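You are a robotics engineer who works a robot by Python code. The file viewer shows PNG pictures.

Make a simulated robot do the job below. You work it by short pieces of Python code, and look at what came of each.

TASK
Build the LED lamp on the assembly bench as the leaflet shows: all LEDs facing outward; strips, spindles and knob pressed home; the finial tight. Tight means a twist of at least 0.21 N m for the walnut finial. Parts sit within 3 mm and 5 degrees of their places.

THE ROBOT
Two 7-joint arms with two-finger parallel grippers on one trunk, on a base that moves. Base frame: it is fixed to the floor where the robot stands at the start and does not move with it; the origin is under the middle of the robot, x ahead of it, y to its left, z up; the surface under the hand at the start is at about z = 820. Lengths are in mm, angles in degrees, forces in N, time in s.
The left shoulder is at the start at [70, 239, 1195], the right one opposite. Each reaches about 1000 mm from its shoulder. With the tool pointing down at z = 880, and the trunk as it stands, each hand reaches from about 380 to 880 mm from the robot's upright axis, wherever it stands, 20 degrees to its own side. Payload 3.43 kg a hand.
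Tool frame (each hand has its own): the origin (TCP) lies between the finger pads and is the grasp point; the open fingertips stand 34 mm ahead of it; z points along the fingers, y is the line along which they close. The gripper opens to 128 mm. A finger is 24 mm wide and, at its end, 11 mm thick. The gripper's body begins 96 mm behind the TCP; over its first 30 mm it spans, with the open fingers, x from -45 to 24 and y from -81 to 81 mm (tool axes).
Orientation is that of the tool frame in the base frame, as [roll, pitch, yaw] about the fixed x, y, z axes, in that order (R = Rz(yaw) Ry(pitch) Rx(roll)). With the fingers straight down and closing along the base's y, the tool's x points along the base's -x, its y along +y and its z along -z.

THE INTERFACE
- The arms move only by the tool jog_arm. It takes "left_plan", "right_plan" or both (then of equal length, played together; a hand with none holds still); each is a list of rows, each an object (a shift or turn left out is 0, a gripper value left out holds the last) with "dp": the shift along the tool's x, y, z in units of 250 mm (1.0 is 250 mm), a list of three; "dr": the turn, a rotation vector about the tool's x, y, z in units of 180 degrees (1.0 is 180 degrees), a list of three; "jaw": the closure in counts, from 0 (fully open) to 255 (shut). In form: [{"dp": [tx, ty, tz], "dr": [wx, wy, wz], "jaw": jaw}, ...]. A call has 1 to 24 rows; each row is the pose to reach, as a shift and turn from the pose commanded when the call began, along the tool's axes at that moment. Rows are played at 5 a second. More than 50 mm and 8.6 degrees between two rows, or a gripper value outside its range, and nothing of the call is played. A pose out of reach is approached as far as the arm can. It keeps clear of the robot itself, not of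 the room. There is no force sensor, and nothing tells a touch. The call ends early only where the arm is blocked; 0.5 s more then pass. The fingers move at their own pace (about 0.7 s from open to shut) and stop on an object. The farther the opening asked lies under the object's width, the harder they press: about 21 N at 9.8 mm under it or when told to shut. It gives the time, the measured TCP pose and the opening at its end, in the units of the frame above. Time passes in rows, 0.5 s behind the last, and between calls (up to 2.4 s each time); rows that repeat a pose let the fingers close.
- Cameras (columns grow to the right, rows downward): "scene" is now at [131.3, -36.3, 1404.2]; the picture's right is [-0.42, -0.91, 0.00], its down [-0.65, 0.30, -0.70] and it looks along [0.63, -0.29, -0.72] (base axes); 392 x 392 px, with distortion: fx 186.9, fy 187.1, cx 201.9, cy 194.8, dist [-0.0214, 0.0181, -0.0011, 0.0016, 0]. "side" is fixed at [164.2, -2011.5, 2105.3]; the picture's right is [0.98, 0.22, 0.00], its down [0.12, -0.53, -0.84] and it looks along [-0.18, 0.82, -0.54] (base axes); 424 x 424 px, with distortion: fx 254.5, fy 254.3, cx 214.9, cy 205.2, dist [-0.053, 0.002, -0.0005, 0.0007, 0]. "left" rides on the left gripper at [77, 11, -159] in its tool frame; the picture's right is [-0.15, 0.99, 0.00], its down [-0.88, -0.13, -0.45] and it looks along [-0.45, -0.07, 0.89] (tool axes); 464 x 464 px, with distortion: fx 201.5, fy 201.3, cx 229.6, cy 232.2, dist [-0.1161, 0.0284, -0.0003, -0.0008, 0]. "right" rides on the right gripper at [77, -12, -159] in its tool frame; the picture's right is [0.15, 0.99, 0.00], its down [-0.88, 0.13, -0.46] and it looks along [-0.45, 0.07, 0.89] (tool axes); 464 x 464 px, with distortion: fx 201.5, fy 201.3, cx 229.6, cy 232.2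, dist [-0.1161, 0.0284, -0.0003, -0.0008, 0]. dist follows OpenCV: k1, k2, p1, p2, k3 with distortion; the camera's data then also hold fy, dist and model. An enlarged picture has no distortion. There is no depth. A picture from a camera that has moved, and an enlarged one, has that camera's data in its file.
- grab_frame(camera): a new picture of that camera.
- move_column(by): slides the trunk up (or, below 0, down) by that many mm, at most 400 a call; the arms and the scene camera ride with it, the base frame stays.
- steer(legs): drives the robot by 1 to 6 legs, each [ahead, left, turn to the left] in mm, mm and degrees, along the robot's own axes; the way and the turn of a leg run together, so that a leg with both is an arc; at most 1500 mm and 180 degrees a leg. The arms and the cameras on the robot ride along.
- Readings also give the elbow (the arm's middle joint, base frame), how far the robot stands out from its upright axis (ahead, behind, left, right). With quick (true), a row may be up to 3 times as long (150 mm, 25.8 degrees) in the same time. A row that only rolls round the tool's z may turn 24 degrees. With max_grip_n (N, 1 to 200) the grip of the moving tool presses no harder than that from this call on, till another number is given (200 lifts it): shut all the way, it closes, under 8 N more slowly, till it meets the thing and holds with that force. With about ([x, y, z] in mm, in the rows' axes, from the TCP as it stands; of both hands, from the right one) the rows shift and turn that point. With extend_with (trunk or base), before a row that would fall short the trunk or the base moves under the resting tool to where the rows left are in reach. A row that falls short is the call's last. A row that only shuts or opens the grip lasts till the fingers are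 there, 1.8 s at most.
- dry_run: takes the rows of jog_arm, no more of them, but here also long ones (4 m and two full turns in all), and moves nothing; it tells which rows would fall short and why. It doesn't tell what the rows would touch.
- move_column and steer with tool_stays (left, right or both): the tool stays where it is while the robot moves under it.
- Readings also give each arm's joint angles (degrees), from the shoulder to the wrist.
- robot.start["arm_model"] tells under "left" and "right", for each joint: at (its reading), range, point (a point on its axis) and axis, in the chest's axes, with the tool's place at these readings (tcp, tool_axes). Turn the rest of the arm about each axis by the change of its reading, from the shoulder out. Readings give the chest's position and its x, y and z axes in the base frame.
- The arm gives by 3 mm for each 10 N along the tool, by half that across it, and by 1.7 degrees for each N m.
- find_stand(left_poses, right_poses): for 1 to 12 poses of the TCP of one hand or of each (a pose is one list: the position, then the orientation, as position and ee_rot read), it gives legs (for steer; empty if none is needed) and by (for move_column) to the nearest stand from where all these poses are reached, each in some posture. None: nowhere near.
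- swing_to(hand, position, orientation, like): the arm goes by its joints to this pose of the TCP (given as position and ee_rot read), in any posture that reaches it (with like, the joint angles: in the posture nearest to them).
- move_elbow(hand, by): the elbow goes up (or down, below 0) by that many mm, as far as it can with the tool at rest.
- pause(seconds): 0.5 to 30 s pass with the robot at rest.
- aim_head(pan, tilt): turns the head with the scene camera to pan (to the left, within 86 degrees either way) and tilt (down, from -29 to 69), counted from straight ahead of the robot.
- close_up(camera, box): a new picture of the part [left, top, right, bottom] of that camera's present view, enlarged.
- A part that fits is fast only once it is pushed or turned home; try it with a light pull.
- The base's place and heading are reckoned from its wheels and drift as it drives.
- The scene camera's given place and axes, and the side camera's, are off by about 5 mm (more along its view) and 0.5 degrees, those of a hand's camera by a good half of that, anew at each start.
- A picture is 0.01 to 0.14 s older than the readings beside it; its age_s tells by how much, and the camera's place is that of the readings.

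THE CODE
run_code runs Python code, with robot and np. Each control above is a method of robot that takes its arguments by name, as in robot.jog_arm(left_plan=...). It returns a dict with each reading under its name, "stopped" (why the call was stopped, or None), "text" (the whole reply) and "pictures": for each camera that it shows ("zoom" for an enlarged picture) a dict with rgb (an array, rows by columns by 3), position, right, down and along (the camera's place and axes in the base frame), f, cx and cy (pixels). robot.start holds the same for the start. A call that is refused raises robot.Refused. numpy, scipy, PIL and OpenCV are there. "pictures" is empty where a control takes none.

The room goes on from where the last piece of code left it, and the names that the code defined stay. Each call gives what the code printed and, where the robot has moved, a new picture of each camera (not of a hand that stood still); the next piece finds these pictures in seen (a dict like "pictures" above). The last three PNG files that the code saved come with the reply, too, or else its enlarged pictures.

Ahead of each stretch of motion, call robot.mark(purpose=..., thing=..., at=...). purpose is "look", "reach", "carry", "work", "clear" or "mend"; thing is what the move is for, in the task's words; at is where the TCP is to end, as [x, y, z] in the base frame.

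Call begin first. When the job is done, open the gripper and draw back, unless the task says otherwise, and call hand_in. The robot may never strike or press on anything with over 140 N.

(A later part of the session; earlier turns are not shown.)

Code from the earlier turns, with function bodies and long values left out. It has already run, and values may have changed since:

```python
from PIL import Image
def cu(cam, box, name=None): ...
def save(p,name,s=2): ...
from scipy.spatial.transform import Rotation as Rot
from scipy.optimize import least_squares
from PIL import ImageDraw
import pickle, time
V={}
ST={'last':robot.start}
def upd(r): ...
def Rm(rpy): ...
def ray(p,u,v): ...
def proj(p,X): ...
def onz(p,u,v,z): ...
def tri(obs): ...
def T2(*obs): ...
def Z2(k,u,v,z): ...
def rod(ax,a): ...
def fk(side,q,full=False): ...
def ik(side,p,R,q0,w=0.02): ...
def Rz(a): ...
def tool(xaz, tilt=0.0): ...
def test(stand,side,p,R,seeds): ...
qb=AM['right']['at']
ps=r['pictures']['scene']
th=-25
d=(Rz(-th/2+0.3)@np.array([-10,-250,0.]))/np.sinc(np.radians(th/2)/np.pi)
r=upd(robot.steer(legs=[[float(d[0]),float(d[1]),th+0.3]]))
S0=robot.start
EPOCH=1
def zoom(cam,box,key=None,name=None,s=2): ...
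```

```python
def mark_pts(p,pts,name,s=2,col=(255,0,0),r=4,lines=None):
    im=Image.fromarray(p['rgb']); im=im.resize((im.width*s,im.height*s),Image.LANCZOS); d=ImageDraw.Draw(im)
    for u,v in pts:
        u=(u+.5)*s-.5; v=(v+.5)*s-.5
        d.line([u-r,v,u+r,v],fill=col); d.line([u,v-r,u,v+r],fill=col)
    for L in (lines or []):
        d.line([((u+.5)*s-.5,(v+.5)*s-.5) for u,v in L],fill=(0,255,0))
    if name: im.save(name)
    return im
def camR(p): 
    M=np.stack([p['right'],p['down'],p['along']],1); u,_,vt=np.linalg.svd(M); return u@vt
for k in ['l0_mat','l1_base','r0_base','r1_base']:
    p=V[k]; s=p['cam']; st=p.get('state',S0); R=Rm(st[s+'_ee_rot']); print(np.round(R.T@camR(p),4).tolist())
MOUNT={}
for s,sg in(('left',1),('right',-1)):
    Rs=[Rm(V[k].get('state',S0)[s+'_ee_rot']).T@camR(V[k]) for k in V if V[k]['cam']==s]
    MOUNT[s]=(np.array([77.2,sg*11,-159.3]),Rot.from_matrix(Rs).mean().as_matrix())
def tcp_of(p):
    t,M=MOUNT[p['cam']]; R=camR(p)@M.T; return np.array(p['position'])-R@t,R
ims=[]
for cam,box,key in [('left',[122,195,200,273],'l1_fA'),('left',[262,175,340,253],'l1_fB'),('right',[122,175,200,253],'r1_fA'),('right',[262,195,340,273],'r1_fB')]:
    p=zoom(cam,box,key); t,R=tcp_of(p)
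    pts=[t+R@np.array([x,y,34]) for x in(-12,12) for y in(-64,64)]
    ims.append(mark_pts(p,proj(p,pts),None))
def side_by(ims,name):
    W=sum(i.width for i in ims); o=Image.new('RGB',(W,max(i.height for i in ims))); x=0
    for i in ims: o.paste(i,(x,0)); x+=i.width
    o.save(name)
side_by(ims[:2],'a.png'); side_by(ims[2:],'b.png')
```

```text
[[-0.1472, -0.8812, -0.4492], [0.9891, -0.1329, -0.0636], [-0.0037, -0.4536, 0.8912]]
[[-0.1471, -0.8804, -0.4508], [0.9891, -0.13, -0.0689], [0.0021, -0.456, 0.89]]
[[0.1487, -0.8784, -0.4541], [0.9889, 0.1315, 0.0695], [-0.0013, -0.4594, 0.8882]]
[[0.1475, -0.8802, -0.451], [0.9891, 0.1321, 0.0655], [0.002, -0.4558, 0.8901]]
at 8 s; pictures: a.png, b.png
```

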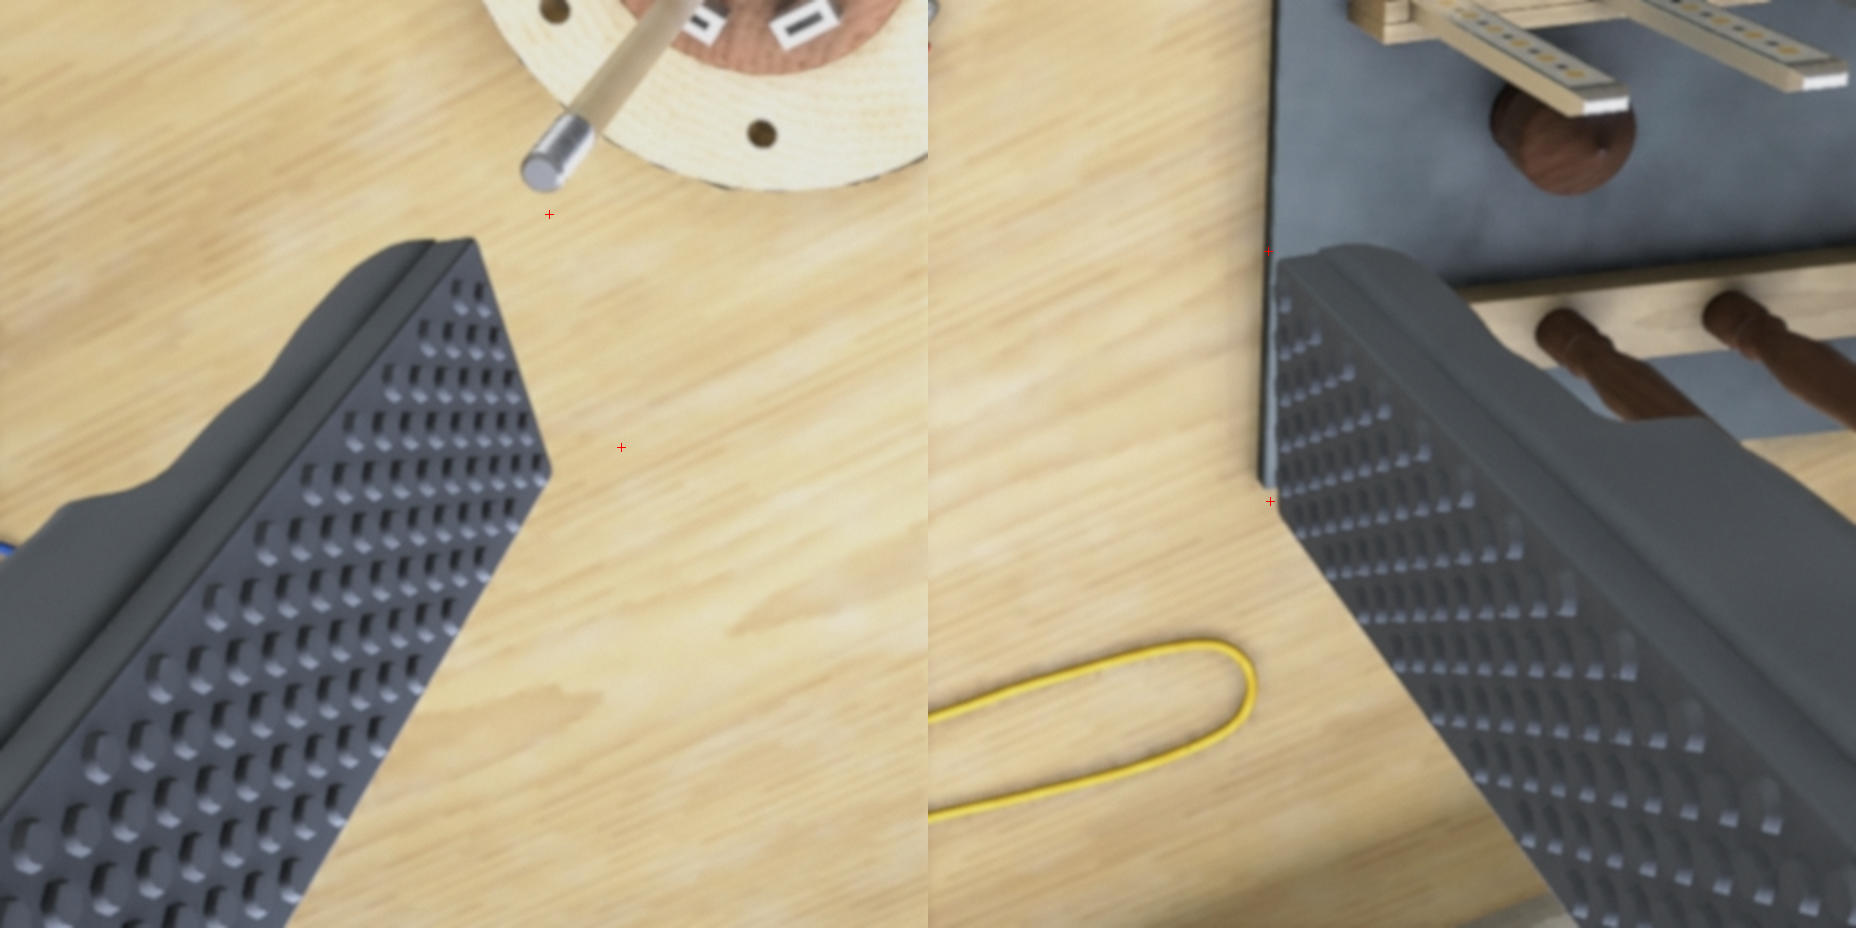

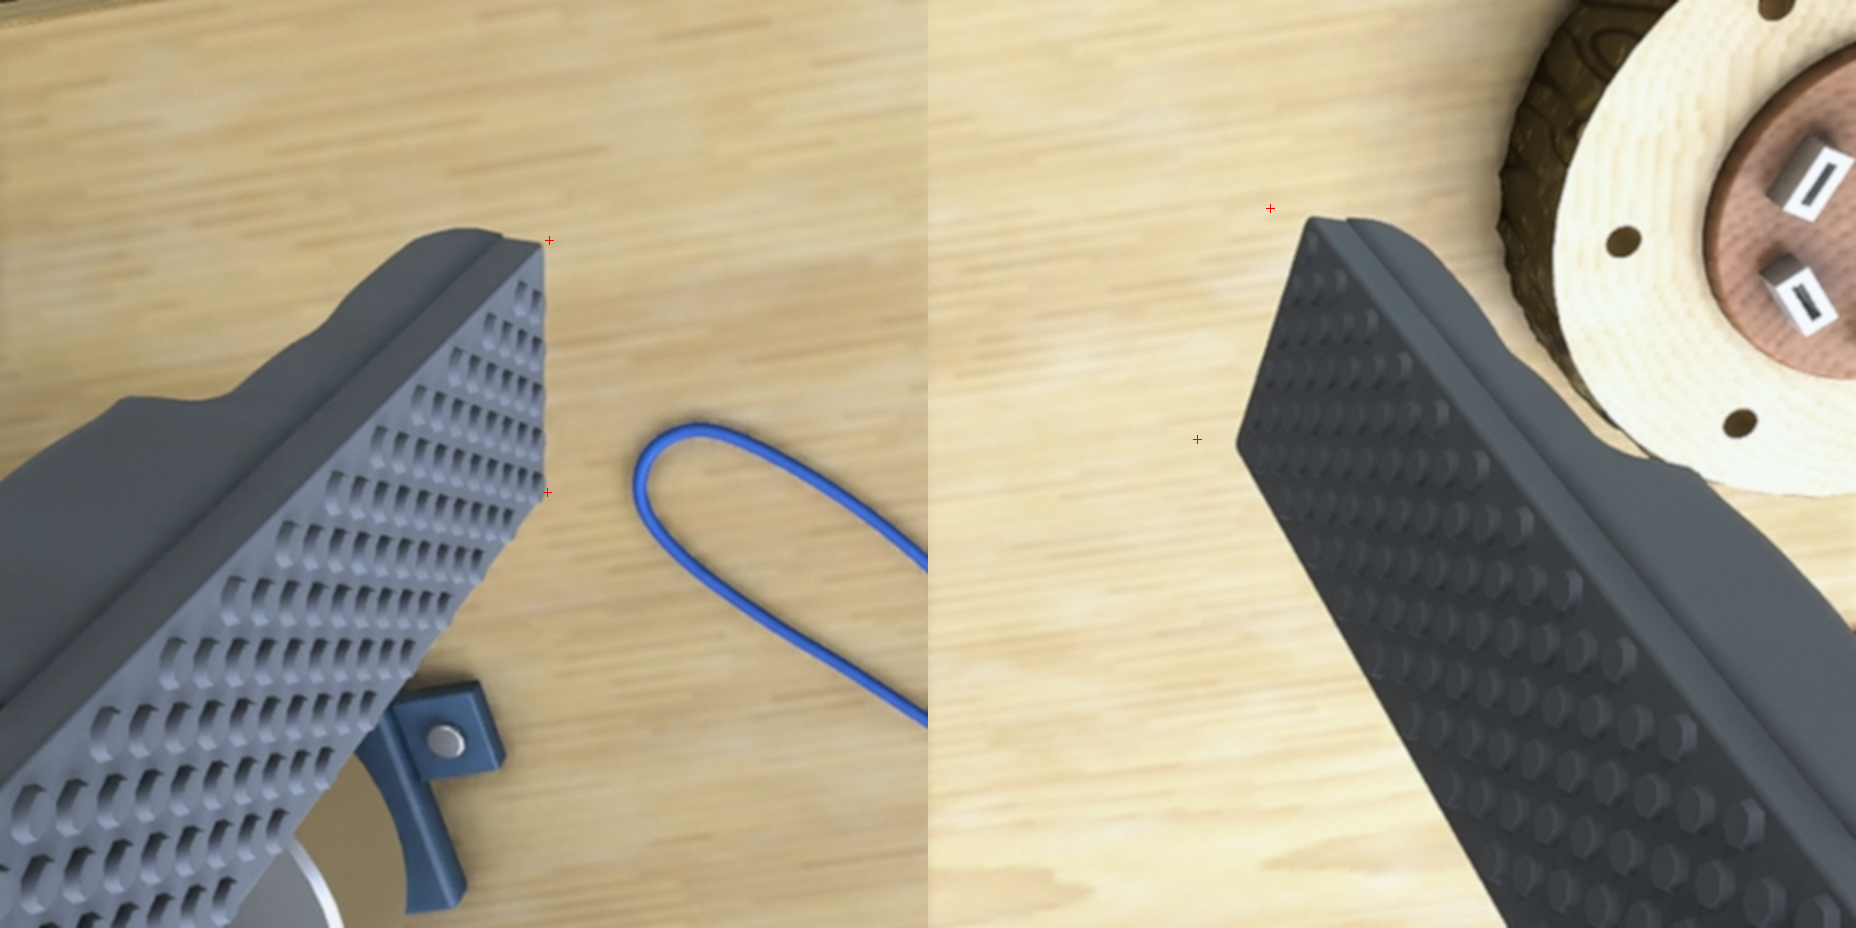

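```python
from scipy import ndimage as ndi
from scipy.sparse import lil_matrix
def blob(p,u,v,rad=12,dark=True):
    g=p['rgb'].astype(float).mean(2); g=ndi.gaussian_filter(g,0.6)
    x0,y0=int(round(u)),int(round(v)); xs=slice(max(0,x0-rad),x0+rad+1); ys=slice(max(0,y0-rad),y0+rad+1)
    w=g[ys,xs]; 
    if not dark: w=-w
    bg=np.median(np.r_[w[0],w[-1],w[:,0],w[:,-1]]); cy,cx=y0-ys.start,x0-xs.start
    fg=np.median(w[cy-1:cy+2,cx-1:cx+2]); th=bg+(fg-bg)*0.45
    lab,n=ndi.label(w<th); l=lab[cy,cx]
    if l==0: return u,v
    m=ndi.binary_fill_holes(lab==l); yy,xx=np.nonzero(m)
    return xx.mean()+xs.start, yy.mean()+ys.start
OBS=[]  # (view, point, u, v, sigma_px)
def ob(k,d,ref=0,sig=None):
    for n,(u,v) in d.items():
        u=u/2-.25; v=v/2-.25
        if ref:
            uu,vv=blob(V[k],u,v,ref)
            if np.hypot(uu-u,vv-v)<2.5: u,v=uu,vv
            else: print('noref',k,n)
        OBS[:]=[o for o in OBS if not(o[0]==k and o[1]==n)]
        OBS.append((k,n,u,v,sig or (0.4 if ref else 1.0)))
hn=['h203','h143','h83','h23','h-37','h-97']
ob('r0_base',dict(zip(hn,[(481,257),(709,326),(790,552),(665,697),(464,643),(362,431)])),13)
ob('s2_base',dict(zip(hn,[(520,624),(380,660),(233,578),(232,471),(363,441),(504,512)])),10)
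ob('l0_base',dict(zip(hn[1:5],[(31,307),(268,514),(263,707),(42,712)])),14)
ob('l1_base',dict(zip(hn,[(248,356),(460,244),(677,388),(674,626),(474,722),(266,597)])),13)
ob('r1_base',dict(zip(hn,[(230,235),(455,201),(538,363),(406,540),(202,567),(109,424)])),12)
ob('s3_base',dict(zip(hn,[(548,517),(389,633),(216,578),(216,418),(370,319),(529,364)])),11)
ob('side0',dict(zip(hn[:2]+hn[3:],[(243,607),(250,551),(405,585),(401,642),(318,653)])),6)
sn=['k173','k113','k53','k-7','k-67','k-127']
ob('r0_base',{'k173':(568,386),'k113':(656,470),'k53':(651,575),'k-7':(553,601),'k-127':(470,418),'rod':(90,625),'shaft':(583,247)})
ob('s2_base',{'k173':(426,571),'k113':(345,558),'k53':(303,507),'k-7':(340,470),'k-127':(459,529),'rod':(545,122),'shaft':(477,641)})
ob('l1_base',{'k173':(393,402),'k113':(513,412),'k53':(574,518),'k-7':(517,612),'k-127':(338,502),'rod':(252,763),'shaft':(318,268)})
ob('r1_base',{'k173':(361,317),'k113':(447,353),'k-7':(338,503),'k-67':(252,473),'k-127':(265,377),'rod':(846,756),'shaft':(369,196)})
ob('s3_base',{'k173':(423,501),'k113':(332,517),'k53':(283,457),'k-67':(414,372),'k-127':(461,425),'rod':(265,73),'shaft':(485,576)})
ob('side0',{'rod':(378,374),'matA':(274,323),'washer':(632,302),'coretop':(772,141),'fin':(577,339)},sig=1.5)
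cn=['c0','c1','c2','c3','c4','c5']
ob('l0_cap',dict(zip(cn,[(395,210),(698,301),(732,571),(489,741),(207,663),(147,403)])),14)
ob('s2_cap',dict(zip(cn,[(391,502),(160,495),(143,340),(334,207),(542,214),(580,354)])),11)
ob('l1_cap',dict(zip(cn,[(560,232),(757,207),(785,381),(630,559),(452,579),(410,425)])),10)
ob('s1_matL',dict(zip(cn,[(200,289),(126,226),(157,163),(256,161),(331,218),(307,286)])),6)
ob('side0_mat',{'c0':(264,164),'c1':(314,108),'c2':(454,120),'c5':(358,233)},7)
ob('l0_cap',{'capc':(449,506)}); ob('s2_cap',{'capc':(351,331)}); ob('l1_cap',{'capc':(616,402)}); ob('r0_mat',{'capc':(888,697),'c0':(802,632),'matA':(485,41),'st6':(322,606),'st5':(413,664)}); ob('side0_mat',{'capc':(411,163),'washer':(534,501),'fin':(429,567),'sp6':(634,379),'sp1':(817,128)})
pn=['p0','p1','p2','p3','p4','p5']
ob('l0_mid',dict(zip(pn,[(726,234),(814,323),(778,432),(658,455),(569,371),(601,258)])))
ob('l1_cap',dict(zip(pn,[(217,254),(283,294),(258,393),(173,448),(107,410),(128,315)])))
ob('s2_matL',dict(zip(pn,[(526,597),(480,568),(500,517),(566,494),(613,520),(595,572)])))
ob('l0_mid',{'knob':(217,527),'washer':(393,773),'st3':(146,912)})
ob('l1_mat',{'knob':(406,511),'washer':(507,657),'matA':(36,86),'st6':(227,669),'st5':(367,654),'st4':(509,638),'st3':(651,622),'st2':(795,607),'fin':(226,694)})
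ob('l1_rack',{'knob':(140,284),'washer':(237,427),'st2':(516,378),'st1':(657,362),'coretop':(741,593),'sp1':(692,677),'sp2':(550,693),'sp3':(410,706),'sp4':(272,720)})
ob('s1_matL',{'knob':(628,468),'washer':(600,357),'st1':(552,157),'st2':(632,209),'st3':(721,266)})
ob('s2_matR',{'washer':(286,470),'st1':(87,325),'st2':(187,327),'st3':(291,330),'st4':(396,333),'st5':(500,337),'st6':(603,339),'sp1':(121,113),'sp2':(220,115),'sp3':(319,117),'sp4':(417,119),'sp5':(516,121),'sp6':(616,123)})
ob('s2_matL',{'coretop':(457,82)})
ob('l0_mat',{'matA':(135,154),'st1':(474,680),'st2':(394,659),'st6':(40,569)})
FOBS=[('l1_fA',(1,-1),(474,236)),('l1_fA',(-1,-1),(553,472)),('l1_fB',(1,1),(1278-928,260)),('l1_fB',(-1,1),(1279-928,513)),
      ('r1_fA',(1,-1),(544,243)),('r1_fA',(-1,-1),(546,497)),('r1_fB',(1,1),(1309-928,216)),('r1_fB',(-1,1),(1236-928,447))]
def pose_id(p): return (p['cam'],)+tuple(np.round(p['position'],1))
CAL={c:np.zeros(6) for c in('left','right','scene','side')}; CAL['ep0']=np.zeros(3); CAL['pad']=np.zeros(3)
PTS={}; DPOSE={}
def corr(p,cal=None,dp=None):
    cal=cal or CAL; c=cal[p['cam']]; R=camR(p); t=np.array(p['position'],float)
    if dp is None: dp=DPOSE.get(pose_id(p),np.zeros(6))
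    t=t+R@c[:3]+dp[:3]; R=Rot.from_rotvec(np.radians(dp[3:])).as_matrix()@R@Rot.from_rotvec(np.radians(c[3:])).as_matrix()
    if p.get('epoch',1)==0 or p['cam']=='side':
        e=cal['ep0']; Q=Rz(e[2]); t=Q@t+np.array([e[0],e[1],0]); R=Q@R
    q=dict(p); q.update(position=t,right=R[:,0],down=R[:,1],along=R[:,2]); return q
def BA(verbose=True,pn_t=0.4,pn_r=0.08):
    names=sorted({o[1] for o in OBS}); names=[n for n in names if len({pose_id(V[o[0]]) for o in OBS if o[1]==n})>1]
    obs=[o for o in OBS if o[1] in names]; views=sorted({o[0] for o in obs}); ids=sorted({pose_id(V[k]) for k in views})
    for n in names:
        if n not in PTS: PTS[n]=tri([(corr(V[o[0]]),o[2],o[3]) for o in obs if o[1]==n])[0]
    cams=['left','right','scene','side']
    x0=np.r_[np.concatenate([CAL[c] for c in cams]),CAL['ep0'],CAL['pad'],np.concatenate([DPOSE.get(i,np.zeros(6)) for i in ids]),np.concatenate([PTS[n] for n in names])]
    byv={k:([names.index(o[1]) for o in obs if o[0]==k],np.array([o[2:4] for o in obs if o[0]==k]),np.array([o[4] for o in obs if o[0]==k])) for k in views}
    def un(x):
        cal={c:x[6*i:6*i+6] for i,c in enumerate(cams)}; cal['ep0']=x[24:27]; cal['pad']=x[27:30]
        dp=x[30:30+6*len(ids)].reshape(-1,6); return cal,dp,x[30+6*len(ids):].reshape(-1,3)
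    def res(x):
        cal,dp,P=un(x); out=[]
        for k in views:
            q=corr(V[k],cal,dp[ids.index(pose_id(V[k]))]); ii,uv,sg=byv[k]
            out.append(((proj(q,P[ii])-uv)/sg[:,None]).ravel())
        for k,(sx,sy),(u,v) in FOBS:
            p=V[k]; t,R=tcp_of(p); q=corr(p,cal,np.zeros(6)); pd=cal['pad']
            out.append((proj(q,t+R@np.array([sx*(12+pd[0]),sy*(64.7+pd[1]),34+pd[2]]))[0]-[u/2-.25,v/2-.25])/1.5)
        for c in cams: out.append(cal[c]/(np.r_[[2.]*3,[.2]*3] if c in('left','right') else np.r_[4,4,6,[.4]*3]))
        out+=[cal['ep0']/[4,4,.4],cal['pad']/[.5,.7,.7],(dp/np.r_[[pn_t]*3,[pn_r]*3]).ravel()]
        return np.concatenate(out)
    s=least_squares(res,x0,loss='soft_l1',f_scale=2,max_nfev=25); cal,dp,P=un(s.x)
    CAL.update(cal); DPOSE.update(dict(zip(ids,dp))); PTS.update(dict(zip(names,P)))
    if verbose:
        print('cost',s.cost,len(s.fun)); print(CAL)
        for i,d in zip(ids,dp): print(i,d)
        for o in obs:
            e=proj(corr(V[o[0]]),PTS[o[1]])[0]-o[2:4]
            if np.linalg.norm(e)/o[4]>3: print('big',o[0],o[1],e)
    return s
t0=time.time(); s=BA(); print(time.time()-t0)
for n in PTS: print(n,PTS[n])
```

```text
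cost 454.84483519251216 456
{'left': array([ 2.87, -0.73,  3.4 ,  0.11,  0.04,  0.07]), 'right': array([-1.49,  0.1 , -2.15, -0.1 , -0.04, -0.01]), 'scene': array([ 2.02,  0.42, -4.33, -0.16,  0.03, -0.41]), 'side': array([-0.1 , -1.3 ,  1.12, -0.14,  0.17, -0.1 ]), 'ep0': array([ 0.91,  0.75, -0.31]), 'pad': array([-0.03,  1.43, -1.82])}
('left', np.float64(427.6), np.float64(-356.0), np.float64(1444.0)) [ 0.36  0.69 -0.23  0.22 -0.07  0.11]
('left', np.float64(439.6), np.float64(90.1), np.float64(1345.4)) [ 0.31  0.41  0.1   0.01  0.04 -0.04]
('right', np.float64(207.5), np.float64(-777.7), np.float64(1350.2)) [ 0.42  0.22  0.01  0.04 -0.14 -0.01]
('right', np.float64(419.1), np.float64(-386.3), np.float64(1248.3)) [ 0.67 -0.19  0.83 -0.05 -0.03  0.06]
('scene', np.float64(94.4), np.float64(-339.4), np.float64(1504.2)) [ 0.1   0.09 -0.06  0.03 -0.07  0.08]
('scene', np.float64(128.1), np.float64(40.4), np.float64(1405.1)) [-0.01 -0.11 -0.12  0.01  0.04 -0.07]
('scene', np.float64(131.4), np.float64(-37.0), np.float64(1404.8)) [-0.14 -0.37  0.12 -0.11  0.05 -0.  ]
('side', np.float64(164.2), np.float64(-2011.5), np.float64(2105.3)) [-0.1   0.27  0.09 -0.   -0.01  0.  ]
big l0_cap c2 [ 1.22 -0.08]
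big s2_cap c0 [-2.39 -0.03]
big s2_cap c1 [-3.63  0.23]
big s2_cap c2 [-4.2   0.06]
big s2_cap c3 [-2.87 -0.18]
big s2_cap c4 [-2.7  -0.21]
big s2_cap c5 [-2.95 -0.07]
big s2_cap capc [-3.87 -1.38]
big l1_cap capc [ 2.77 -2.07]
big r0_mat c0 [ 67.05 -21.58]
big side0_mat fin [-5.72 -3.81]
big side0_mat sp6 [-1.28 -5.2 ]
big l0_mid knob [ 3.62 -0.89]
big l1_mat fin [-6.96  1.91]
big l1_rack knob [-1.6   2.76]
big l1_rack sp4 [-0.08  3.13]
big l0_mat matA [-3.12  0.41]
16.80988073348999
c0 [668.34 112.2  863.87]
c1 [696.42 167.26 863.6 ]
c2 [757.47 170.54 863.8 ]
c3 [791.12 118.86 863.34]
c4 [762.99  64.25 863.68]
c5 [701.56  61.14 864.04]
capc [727.68 115.36 873.29]
coretop [842.66 -16.83 966.41]
fin [ 682.22 -216.15  886.25]
h-37 [ 526.24 -574.16  859.64]
h-97 [ 469.93 -597.57  859.4 ]
h143 [ 429.38 -499.97  859.68]
h203 [ 421.56 -560.46  859.42]
h23 [ 534.19 -513.63  859.69]
h83 [ 485.74 -476.52  859.74]
k-127 [ 460.34 -559.86  874.8 ]
k-67 [ 487.7  -564.91  877.09]
k-7 [ 506.71 -540.68  873.75]
k113 [ 466.85 -510.27  874.42]
k173 [ 448.95 -533.2   874.42]
k53 [ 495.72 -513.8   873.85]
knob [ 674.35 -115.88  845.96]
matA [ 464.84 -172.97  834.31]
p0 [614.9   21.96 857.51]
p1 [639.19  37.67 857.49]
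p2 [665.66  24.63 856.6 ]
p3 [666.97  -4.44 856.98]
p4 [642.4  -20.48 857.15]
p5 [616.49  -7.19 857.15]
rod [ 477.47 -536.91 1056.03]
shaft [ 415.4  -528.83  871.36]
sp1 [ 821.43  -71.64 1017.28]
sp2 [ 810.48 -108.56 1010.25]
sp3 [ 789.58 -149.1  1010.33]
sp4 [ 769.65 -189.31 1009.9 ]
sp6 [ 720.04 -267.12 1016.7 ]
st1 [745.63 -25.91 963.11]
st2 [725.32 -65.51 962.3 ]
st3 [ 703.03 -107.15  964.52]
st4 [ 683.67 -146.76  963.18]
st5 [ 660.22 -187.08  966.38]
st6 [ 639.51 -226.84  966.53]
washer [754.39 -95.66 841.25]
at 8 s; pictures: none, as the robot has not moved
```

```python
OBS[:]=[o for o in OBS if not(o[0]=='r0_mat' and o[1]=='c0') and not (o[1]=='fin' and o[0]=='l1_mat')]
ob('r0_mat',{'c5':(802,632)})
s=BA(pn_t=0.7,pn_r=0.18)
for n in ['knob','washer','capc','c0','coretop','rod','shaft','h143','k173','matA','st1','st3','st6','sp1','sp3','sp6','p0','fin']: print(n,PTS[n])
def C(k): return corr(V[k])
def Zc(k,u,v,z): return onz(C(k),u/2-.25,v/2-.25,z)
def fitcirc(P):
    P=np.array(P)[:,:2]; A=np.c_[2*P,np.ones(len(P))]; s=np.linalg.lstsq(A,(P**2).sum(1),rcond=None)[0]
    r=np.sqrt(s[2]+s[0]**2+s[1]**2); return s[:2],r,np.abs(np.linalg.norm(P-s[:2],axis=1)-r).max()
for z in (975,980,985,990):
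    print(z,fitcirc([Zc('l1_mat',u,v,z) for u,v in [(272,350),(400,490),(618,250),(495,113),(325,205),(560,400)]]),fitcirc([Zc('s2_matR',u,v,z) for u,v in [(344,468),(599,458),(480,378),(455,550)]]))
print(fitcirc([Zc('l1_mat',u,v,834) for u,v in [(92,325),(200,172),(150,435),(346,275),(115,245)]]))
```

```text
cost 29.41392290518978 450
{'left': array([ 2.38, -1.55,  5.06,  0.07,  0.13,  0.13]), 'right': array([-1.08, -0.12, -0.32,  0.05, -0.16,  0.07]), 'scene': array([ 2.55,  2.92, -3.39, -0.08,  0.07, -0.25]), 'side': array([-0.46, -0.62, -5.22, -0.05,  0.09,  0.09]), 'ep0': array([ 1.46, -1.1 , -0.36]), 'pad': array([-0.05,  1.28, -0.39])}
('left', np.float64(427.6), np.float64(-356.0), np.float64(1444.0)) [-0.29  0.27 -0.01  0.09  0.02 -0.03]
('left', np.float64(439.6), np.float64(90.1), np.float64(1345.4)) [ 0.01 -0.18 -0.26  0.01  0.07 -0.13]
('right', np.float64(207.5), np.float64(-777.7), np.float64(1350.2)) [ 0.09 -0.13 -0.15 -0.03 -0.07 -0.05]
('right', np.float64(419.1), np.float64(-386.3), np.float64(1248.3)) [ 0.3   0.25  0.4  -0.   -0.02 -0.03]
('scene', np.float64(94.4), np.float64(-339.4), np.float64(1504.2)) [ 0.16 -0.1  -0.23 -0.04  0.03  0.04]
('scene', np.float64(128.1), np.float64(40.4), np.float64(1405.1)) [-0.02 -0.07 -0.05  0.04  0.   -0.06]
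('scene', np.float64(131.4), np.float64(-37.0), np.float64(1404.8)) [-0.23  0.02  0.26 -0.01  0.05  0.04]
('side', np.float64(164.2), np.float64(-2011.5), np.float64(2105.3)) [-0.   -0.05  0.05 -0.01  0.   -0.02]
knob [ 671.24 -118.5   849.17]
washer [754.53 -98.66 838.65]
capc [729.16 112.23 869.98]
c0 [668.18 109.06 863.34]
coretop [847.49 -17.56 960.96]
rod [ 476.49 -538.95 1053.36]
shaft [ 414.07 -530.66  868.71]
h143 [ 428.21 -501.75  857.02]
k173 [ 447.62 -535.16  871.75]
matA [ 465.06 -173.44  828.93]
st1 [742.12 -29.86 964.48]
st3 [ 700.88 -109.85  964.69]
st6 [ 639.47 -229.55  963.73]
sp1 [ 824.3   -72.63 1012.89]
sp3 [ 783.41 -152.87 1012.93]
sp6 [ 721.72 -272.66 1012.66]
p0 [614.64  18.96 856.6 ]
fin [ 682.22 -216.15  886.25]
975 (array([ 571.36, -142.24]), np.float64(48.207964939489656), np.float64(0.4429731116619138)) (array([ 580.2 , -151.01]), np.float64(48.83215700381878), np.float64(0.30252128022021196))
980 (array([ 569.82, -144.52]), np.float64(47.68823487714523), np.float64(0.4381974186130364)) (array([ 574.94, -149.71]), np.float64(48.26488421350375), np.float64(0.2990069547930503))
985 (array([ 568.29, -146.81]), np.float64(47.168504814804976), np.float64(0.4334217255706605)) (array([ 569.68, -148.42]), np.float64(47.69761142319238), np.float64(0.2954926293699671))
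990 (array([ 566.76, -149.09]), np.float64(46.648774752456596), np.float64(0.42864603251985756)) (array([ 564.42, -147.12]), np.float64(47.13033863287872), np.float64(0.29197830394360835))
(array([ 567.17, -148.08]), np.float64(47.015007222574404), np.float64(0.30507501279647187))
at 8 s; pictures: none, as the robot has not moved
```

```python
def toolbox(side,lims):
    t=np.array(ST['last'][side+'_position']); R=Rm(ST['last'][side+'_ee_rot'])
    return t,R
def boxlines(p,t,R,x0,x1,y0,y1,z0,z1):
    L=[]
    c=lambda x,y,z: t+R@np.array([x,y,z])
    for z in(z0,z1): L.append(proj(p,[c(x0,y0,z),c(x1,y0,z),c(x1,y1,z),c(x0,y1,z),c(x0,y0,z)]))
    for x in(x0,x1):
        for y in(y0,y1): L.append(proj(p,[c(x,y,z0),c(x,y,z1)]))
    return L
p=corr(zoom('side',[290,140,346,196])); t,R=toolbox('left',0)
mark_pts(p,proj(p,[t,t+R@[77,11,-159]]),'a.png',lines=boxlines(p,t,R,-45,24,-81,81,-96,-126))
p=corr(zoom('scene',[210,30,340,180])); t,R=toolbox('right',0)
mark_pts(p,proj(p,[t,t+R@[77,-11,-159]]),'b.png',lines=boxlines(p,t,R,-45,24,-81,81,-96,-126))
p=corr(zoom('side',[255,175,315,235]))
mark_pts(p,proj(p,[t,t+R@[77,-11,-159]]),'c.png',lines=boxlines(p,t,R,-45,24,-81,81,-96,-126))
```

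```text
at 8 s; pictures: a.png, b.png, c.png
```

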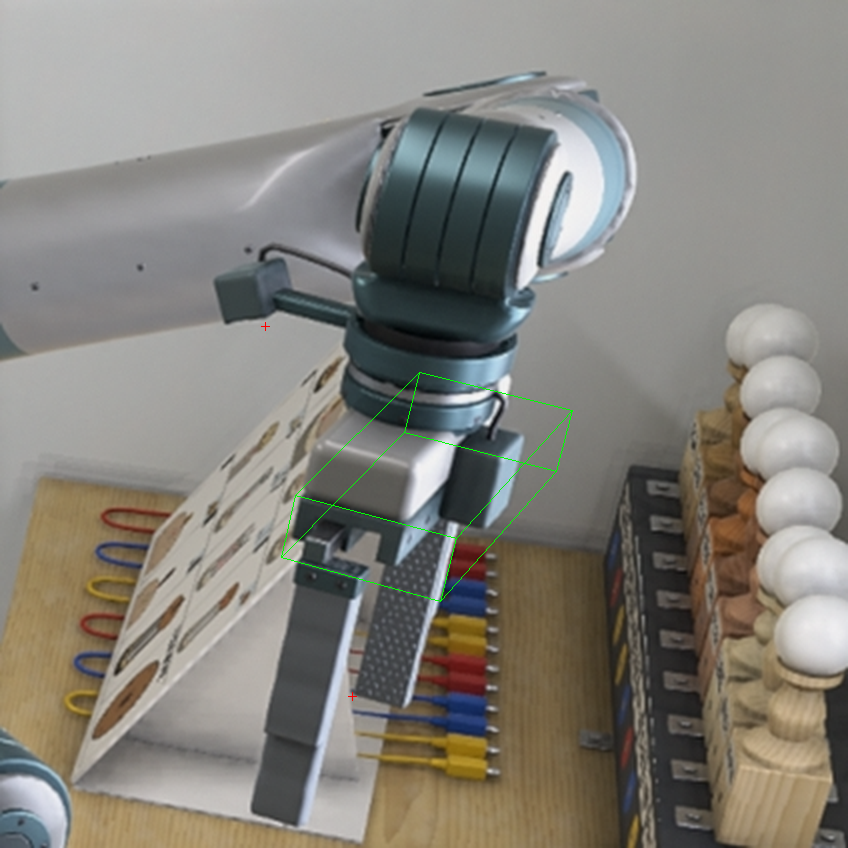

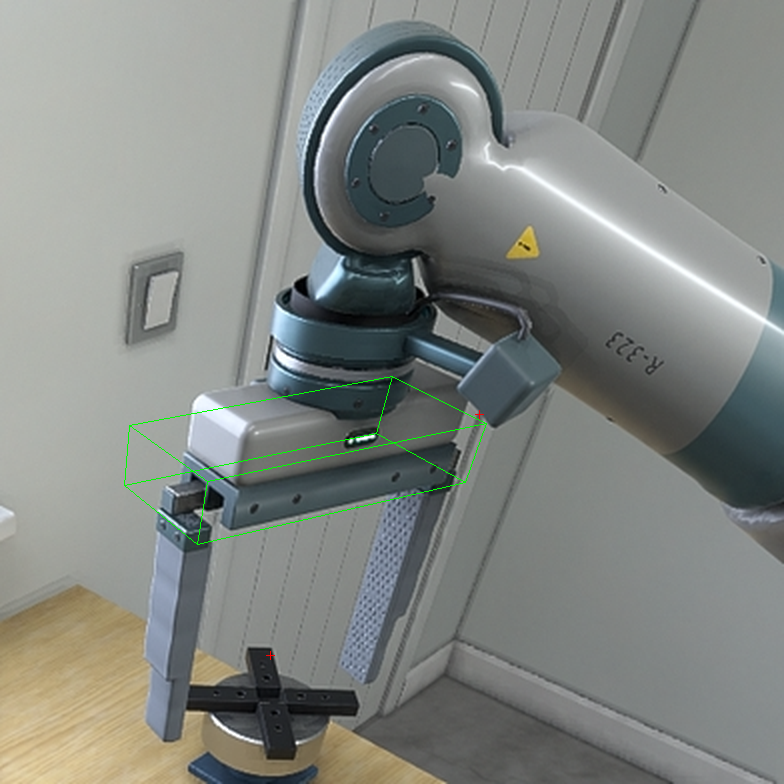

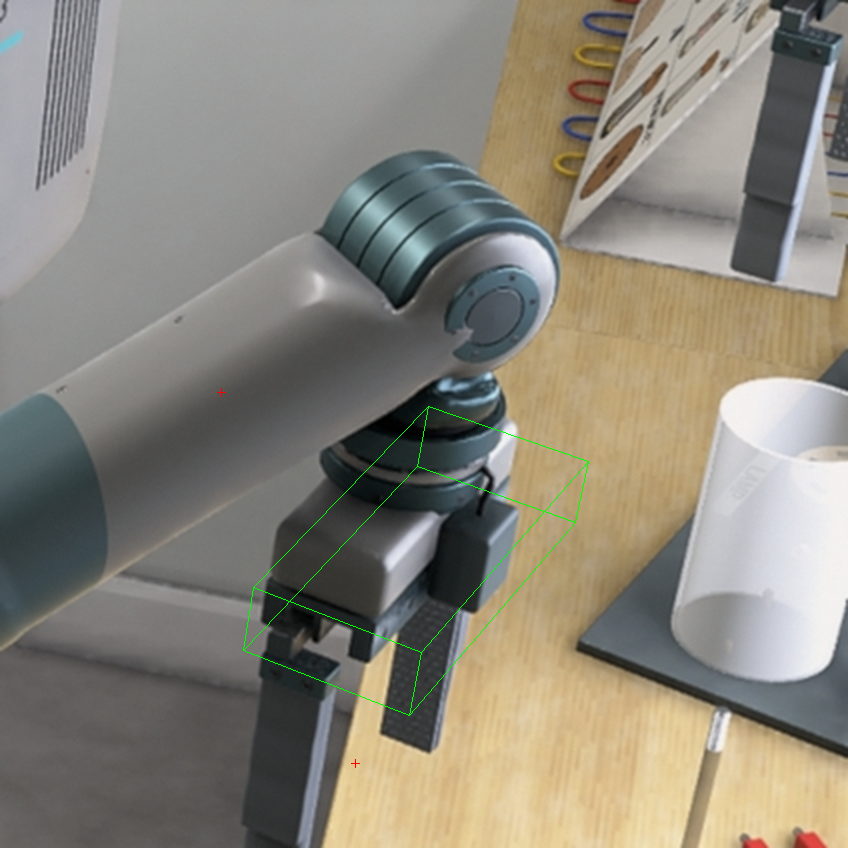

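```python
def tool(xaz,tilt=0.0,roll=0.0):
    return Rz(xaz-180)@np.diag([-1.,1,-1])@rod([0,1,0],-tilt)@rod([0,0,1],roll)
def cam_tcp(side):
    p=robot.grab_frame(camera=side)['pictures'][side]; p=dict(p); p['cam']=side
    return tcp_of(p)
CMD={}; PAR={}; JAW={'left':0,'right':0}
for s_ in('left','right'):
    t,R=cam_tcp(s_); CMD[s_]=(t,tool(155.05)); PAR[s_]=np.r_[t,155.05,0,0]; print(s_,t,Rot.from_matrix(R@tool(155.05).T).as_rotvec(degrees=True))
def jaw_of(w): return float(np.clip(255*(1-w/128.),0,255))
def W(p,xaz=None,tilt=None,roll=None,v=40,w=8,blend=0,grip=None): return dict(p=p,a=(xaz,tilt,roll),v=v,w=w,blend=blend,grip=grip)
def plan(side,wps,nmin=0,ease=True):
    """wps -> list of (6-vector, jaw). Speeds v (mm/row), w (deg/row); blend = rows of corner rounding."""
    Q=[PAR[side].copy()]; T=[0.]; J=[JAW[side]]
    for k in wps:
        q=Q[-1].copy()
        if k['p'] is not None: q[:3]=k['p']
        for i in range(3):
            if k['a'][i] is not None: q[3+i]=k['a'][i]
        d=np.linalg.norm(q[:3]-Q[-1][:3]); a=np.linalg.norm(q[3:]-Q[-1][3:])
        T.append(T[-1]+max(d/k['v'],a/k['w'],1e-3)); Q.append(q); J.append(J[-1] if k['grip'] is None else jaw_of(k['grip']))
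    Q=np.array(Q); T=np.array(T)
    def at(t):
        q=np.array([np.interp(t,T,Q[:,i]) for i in range(6)])
        for j in range(1,len(T)-1):
            b=min(wps[j-1]['blend'],(T[j]-T[j-1])*.5,(T[j+1]-T[j])*.5)
            if b>0 and abs(t-T[j])<b:
                dv=(Q[j+1]-Q[j])/(T[j+1]-T[j])-(Q[j]-Q[j-1])/(T[j]-T[j-1]); q=q+dv*(b-abs(t-T[j]))**2/(4*b)
        return q
    L=T[-1]; ta=min(2.,L) if ease else 0.
    n=max(int(np.ceil(L+ta-1e-6)),nmin,1); sc=(L+ta)/n
    def s(u):
        u=u*sc
        if ta==0: return u
        if u<ta: return u*u/(2*ta)
        if u>L: return L-(L+ta-u)**2/(2*ta)
        return u-ta/2
    return [(at(s(i)),float(np.interp(s(i),T,J))) for i in range(1,n+1)]
def rows_of(side,seq):
    t0,R0=CMD[side]; out=[]
    for q,j in seq:
        R=tool(*q[3:]); out.append({'dp':(R0.T@(q[:3]-t0)/250).tolist(),'dr':(Rot.from_matrix(R0.T@R).as_rotvec()/np.pi).tolist(),'jaw':int(round(j))})
    return out
LOG=[]
def play(left=None,right=None,dry=False,quiet=False,**kw):
    S={k:list(v) for k,v in(('left',left),('right',right)) if v}
    n=max(len(v) for v in S.values())
    for k in S: S[k]+=[S[k][-1]]*(n-len(S[k]))
    if dry:
        idx=list(range(n)) if n<=24 else [int(round(i)) for i in np.linspace(0,n-1,24)]
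        r=robot.dry_run(**{k+'_plan':rows_of(k,[v[i] for i in idx]) for k,v in S.items()}); print(n,'rows;',r['text']); return r
    nc=int(np.ceil(n/24)); cuts=[int(round(x)) for x in np.linspace(0,n,nc+1)]
    for a,b in zip(cuts[:-1],cuts[1:]):
        r=upd(robot.jog_arm(**{k+'_plan':rows_of(k,v[a:b]) for k,v in S.items()},**kw))
        for k,v in S.items():
            q,j=v[b-1]; PAR[k]=q.copy(); CMD[k]=(q[:3].copy(),tool(*q[3:])); JAW[k]=j
        if r['stopped']: print('STOPPED',r['stopped'],r['text']); raise RuntimeError('stopped')
    for k in S:
        p=r['pictures'].get(k)
        if p is not None:
            p=dict(p); p['cam']=k; t,R=tcp_of(p); e=Rot.from_matrix(R@CMD[k][1].T).as_rotvec(degrees=True)
            LOG.append((k,PAR[k].copy(),t,R,np.array(r[k+'_position']),Rm(r[k+'_ee_rot']),r[k+'_joint angles']))
            if not quiet: print(k,'t',r['time'],'cmd',PAR[k],'cam-cmd',t-PAR[k][:3],e,'read-cmd',np.array(r[k+'_position'])-PAR[k][:3],'grip',r[k+'_grip_width'],'q',r[k+'_joint angles'])
    return r
LC=np.array([476.5,-539.]); 
def pol(r,az,z,c=None):
    c=LC if c is None else c
    return np.array([c[0]+r*np.cos(np.radians(az)),c[1]+r*np.sin(np.radians(az)),z])
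def u2(az): return np.array([np.cos(np.radians(az)),np.sin(np.radians(az)),0])
pl_=plan('left',[W(np.r_[PTS['knob'][:2],1062]+4*u2(159),159,grip=32)])
for az in(-125,-135):
    pr_=plan('right',[W(pol(180,az,960),az+180,-80)])
    play(left=pl_,right=pr_,dry=True)
    print(test((-8.5,-253,-24.9,1295),'right',pol(180,az,960),tool(az+180,-80),[qb[:6]+[j] for j in(-90,0,90)]))
```

```text
left [ 492.71 -398.72 1284.65] [-0.05  0.08 -0.05]
right [ 281.44 -800.26 1190.57] [ 0.06  0.23 -0.1 ]
19 rows; every row is in reach
(array([ 21.93,  57.95, -41.67,  97.08, -36.32,  51.51, -95.24]), np.float64(0.005322050694580206), np.float64(46.92024856906069))
20 rows; every row is in reach
(array([  8.91,  60.97, -34.28, 109.24, -38.17,  35.62, -93.7 ]), np.float64(0.0015822065699701454), np.float64(34.76400450217125))
at 8 s; pictures: scene, side
```

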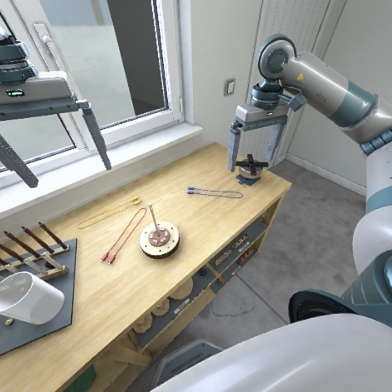

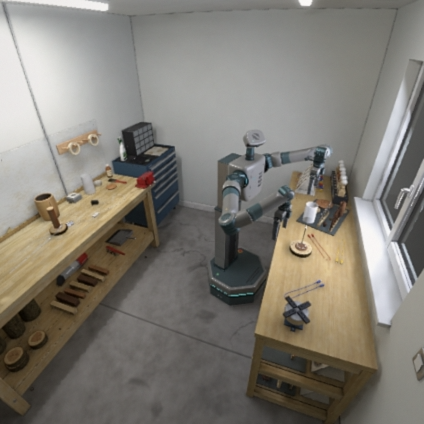

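```python
kh=np.r_[PTS['knob'][:2],1062]+4*u2(159)
robot.mark(purpose="reach", thing="knob", at=kh.tolist())
upd(robot.aim_head(pan=12, tilt=48))
pl_=plan('left',[W(kh,159,grip=32)],nmin=18)
pr_=plan('right',[W(pol(185,-120,962),60,-80)])
r=play(left=pl_,right=pr_); print(r['text'])
```

```text
time: 14.3
left_position: [665.6, -114.0, 1063.2]
left_ee_rot: [-179.8, 0.2, 158.9]
left_grip_width: 32.0
left_joint angles: [90.1, 65.0, -89.7, 107.8, -89.9, 90.2, -133.3]
left_elbow: [505.8, 188.0, 1296.2]
right_position: [382.7, -699.0, 963.3]
right_ee_rot: [-178.4, -79.6, 58.3]
right_grip_width: 128.0
right_joint angles: [44.7, 61.5, -71.5, 91.3, -19.1, 53.4, -108.8]
right_elbow: [-48.7, -896.3, 1140.7]
left joints allow a turn about the tool's z of: [30.0, -300.0]
right joints allow a turn about the tool's z of: [320.0, -90.0]
trunk travel left (down, up): [-774.0, 166.0]
robot x, y, heading: [-10.4, -251.6, -24.9]
stands out: [625.0, 299.0, 688.0, 678.0]
chest position: [-6.1, -253.1, 1297.1]
chest axes: [[0.9056, -0.4241, -0.0034], [0.4241, 0.9056, 0.0], [0.0031, -0.0014, 1.0]]
head pan, tilt: [12.0, 48.0]
at 14 s; pictures: scene, right, left, side
```

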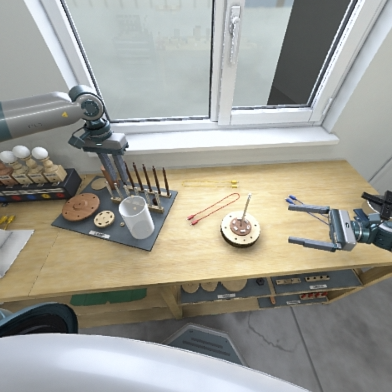

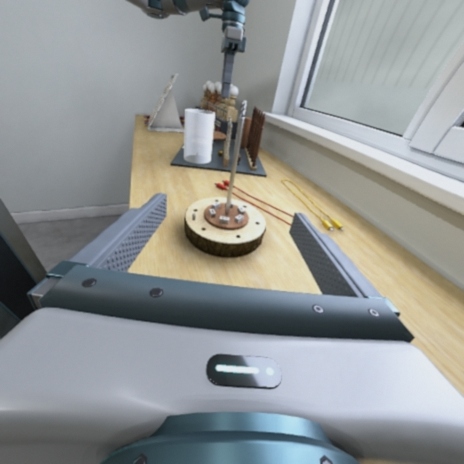

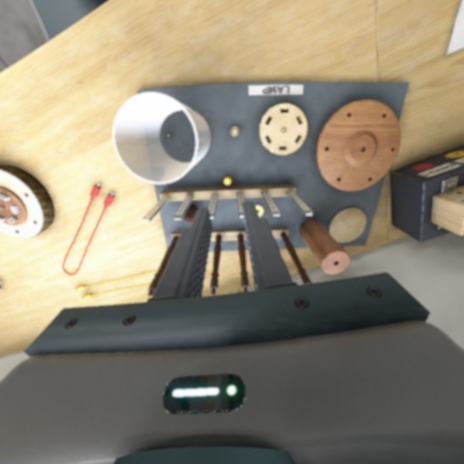

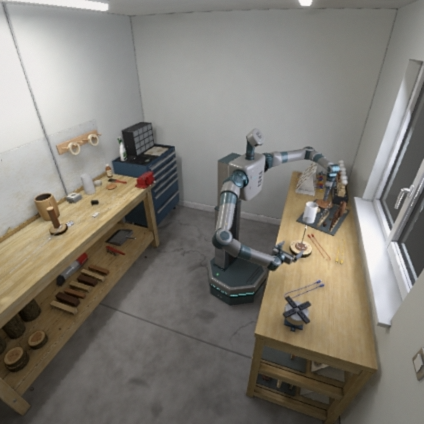

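```python
def report(k,r=None,quiet=False):
    r=r or ST['last']
    t,R=cam_tcp(k); e=Rot.from_matrix(R@CMD[k][1].T).as_rotvec(degrees=True)
    LOG.append((k,PAR[k].copy(),t,R,np.array(r[k+'_position']),Rm(r[k+'_ee_rot']),r[k+'_joint angles']))
    if not quiet: print(k,'t',r['time'],'cmd',PAR[k],'cam-cmd',t-PAR[k][:3],e,'read-cmd',np.array(r[k+'_position'])-PAR[k][:3],Rot.from_matrix(Rm(r[k+'_ee_rot'])@CMD[k][1].T).as_rotvec(degrees=True),'grip',r[k+'_grip_width'],'q',r[k+'_joint angles'])
def play(left=None,right=None,dry=False,quiet=False,**kw):
    S={k:list(v) for k,v in(('left',left),('right',right)) if v}
    n=max(len(v) for v in S.values())
    for k in S: S[k]+=[S[k][-1]]*(n-len(S[k]))
    if dry:
        idx=list(range(n)) if n<=24 else [int(round(i)) for i in np.linspace(0,n-1,24)]
        r=robot.dry_run(**{k+'_plan':rows_of(k,[v[i] for i in idx]) for k,v in S.items()}); print(n,'rows;',r['text']); return r
    nc=int(np.ceil(n/24)); cuts=[int(round(x)) for x in np.linspace(0,n,nc+1)]
    for a,b in zip(cuts[:-1],cuts[1:]):
        r=upd(robot.jog_arm(**{k+'_plan':rows_of(k,v[a:b]) for k,v in S.items()},**kw))
        for k,v in S.items():
            q,j=v[b-1]; PAR[k]=q.copy(); CMD[k]=(q[:3].copy(),tool(*q[3:])); JAW[k]=j
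        if r['stopped']: print('STOPPED',r['stopped'],r['text']); raise RuntimeError('stopped')
    for k in S: report(k,r,quiet)
    return r
report('left'); report('right')
def rawcam(cam):
    p=dict(robot.grab_frame(camera=cam)['pictures'][cam]); p['cam']=cam; p['epoch']=1; return p
def zat(cam,X,size=78,key=None,name=None,raw=None):
    p=raw or rawcam(cam); u,v=proj(corr(p),X)[0]; n=p['rgb'].shape[0]
    l=np.clip(round(u-size/2),0,n-size); t=np.clip(round(v-size/2),0,n-size)
    return zoom(cam,[l,t,l+size,t+size],key,name)
def show(p,name,names=None,extra=None,lines=None):
    q=corr(p); P=[PTS[n] for n in (names or PTS)]+list(extra or [])
    P=np.array(P); ok=(P-q['position'])@q['along']>10
    return mark_pts(p,proj(q,P[ok]),name,lines=[proj(q,L) for L in (lines or [])])
p=zat('left',PTS['knob']+[20,-10,0],90,'l2_knob'); show(p,'a.png')
p=zat('right',np.r_[LC,860],90,'r2_base'); show(p,'b.png')
p=zat('right',[680,-130,900],90,'r2_mat'); show(p,'c.png')
```

```text
left t 14.3 cmd [ 667.5  -117.07 1062.    159.      0.      0.  ] cam-cmd [-0.67  1.71  1.06] [-0.13 -0.06  0.03] read-cmd [-1.9   3.07  1.2 ] [-0.26 -0.11 -0.1 ] grip 32.0 q [90.1, 65.0, -89.7, 107.8, -89.9, 90.2, -133.3]
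right t 14.3 cmd [ 384.   -699.21  962.     60.    -80.      0.  ] cam-cmd [0.36 1.74 0.04] [ 0.08  0.44 -0.05] read-cmd [-1.3   0.21  1.3 ] [-0.2   0.45 -0.13] grip 128.0 q [44.7, 61.5, -71.5, 91.3, -19.1, 53.4, -108.8]
at 14 s; pictures: a.png, b.png, c.png
```

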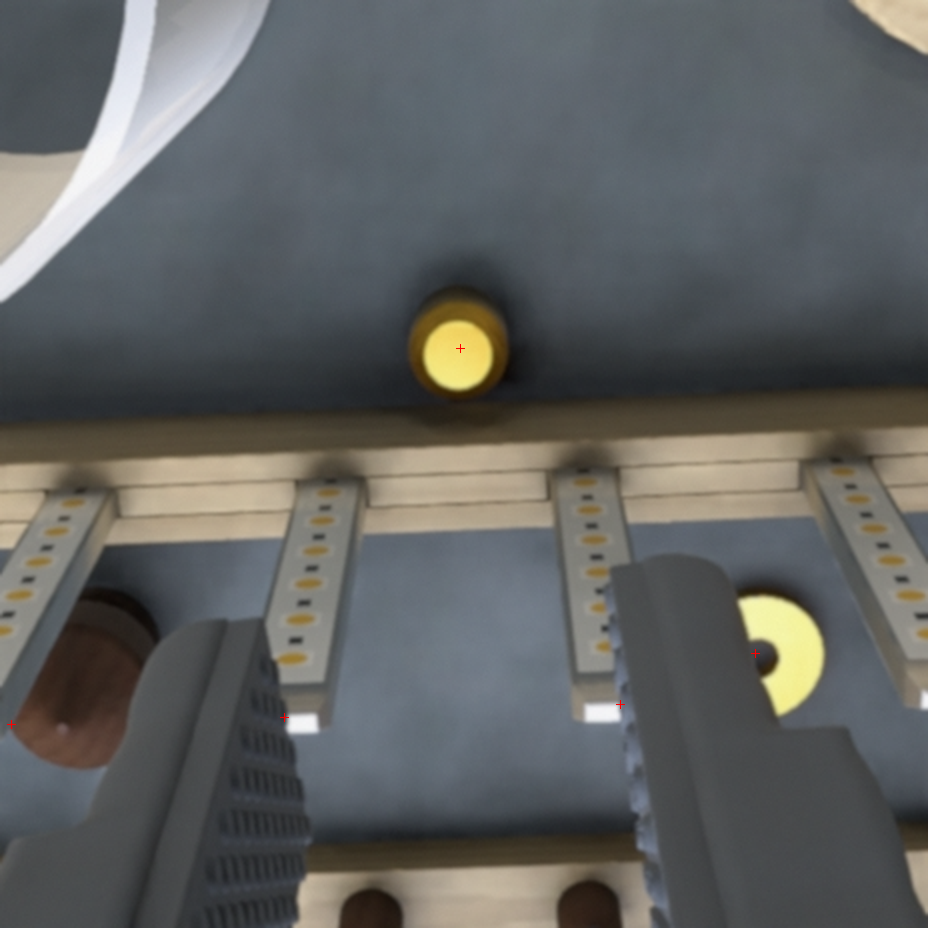

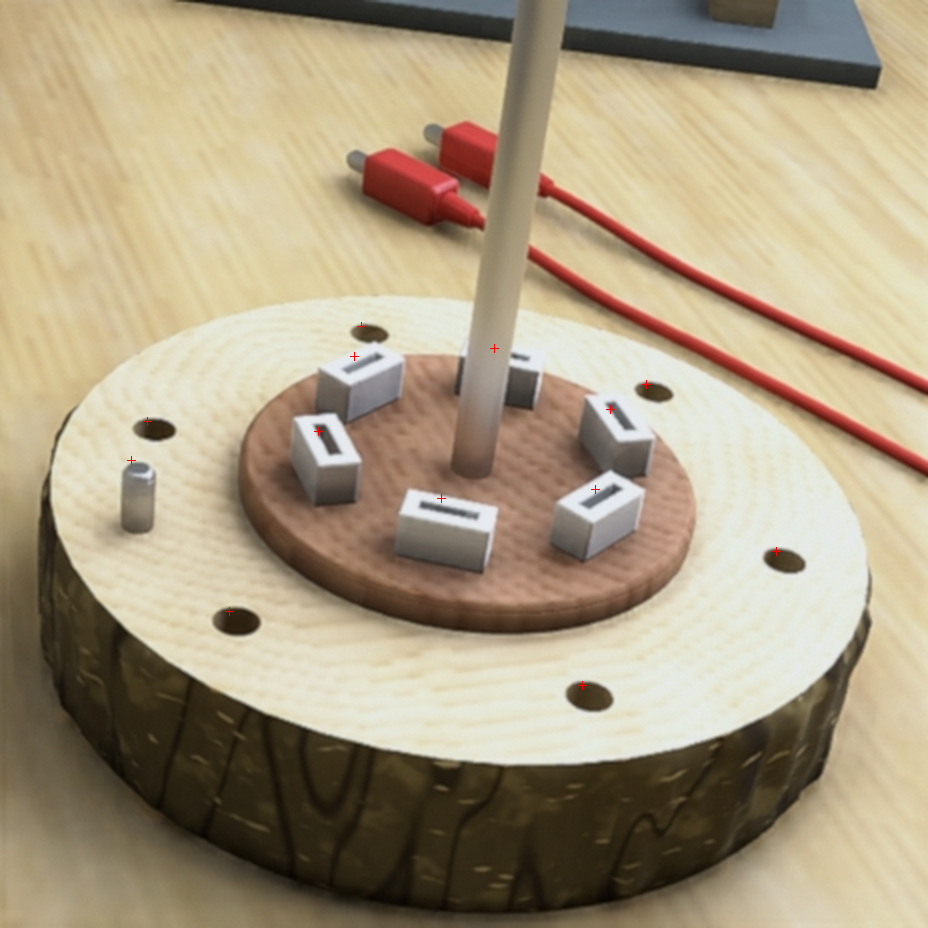

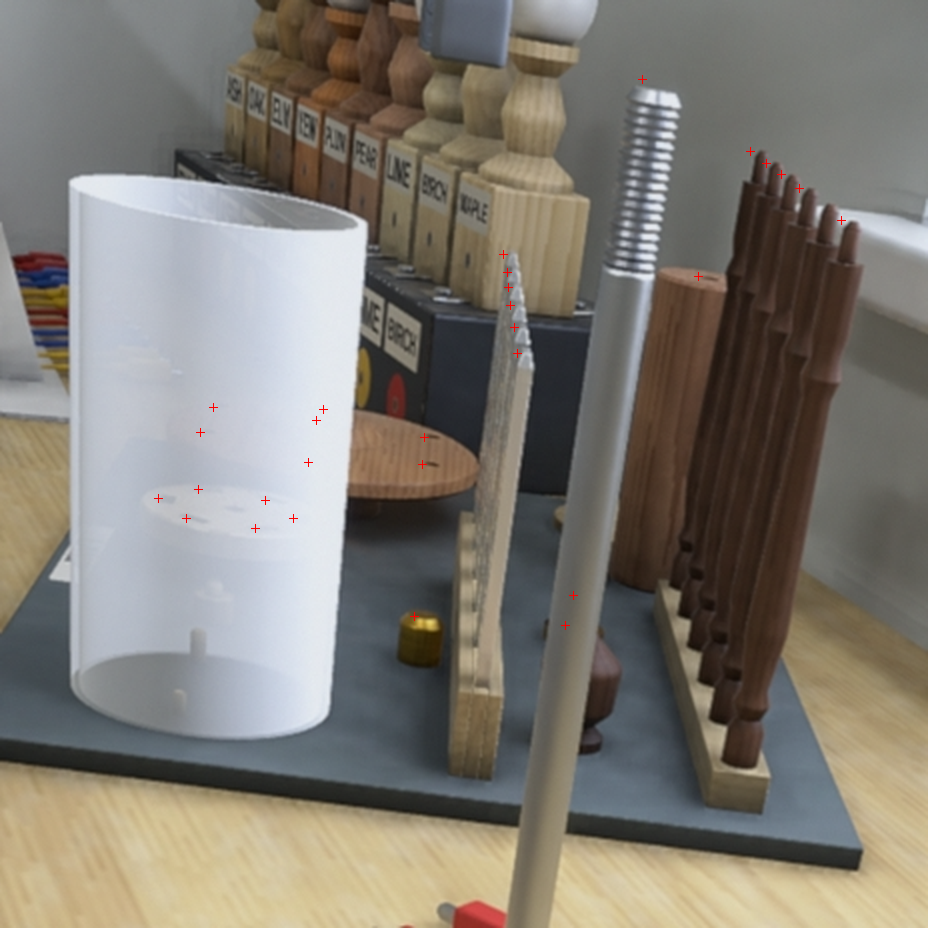

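```python
ob('r2_base',dict(zip(hn,[(236,621),(154,429),(369,333),(653,391),(784,560),(589,696)])),16,0.6)
ob('r2_base',{'shaft':(139,468),'k173':(326,438),'k113':(363,362),'k-7':(620,415),'k-67':(601,495),'k-127':(449,510)})
ob('r2_mat',{'rod':(655,92),'sp1':(760,151),'sp2':(776,163),'sp3':(793,175),'sp4':(810,189),'sp5':(830,204),'sp6':(852,221),'coretop':(709,278),'c3':(432,436),'c4':(431,464),'knob':(421,616),'st1':(511,254),'st6':(526,356)})
ob('l2_knob',{'knob':(458,355)},24,0.5) if False else ob('l2_knob',{'knob':(458,355),'washer':(760,657),'fin':(63,729)})
p=zat('left',PTS['capc'],100,'l2_cap'); show(p,'a.png')
p=zat('left',[640,0,857],78,'l2_sp'); show(p,'b.png')
p=zat('right',PTS['capc']+[0,0,-20],40,'r2_cap','c.png')
```

```text
at 14 s; pictures: a.png, b.png, c.png
```

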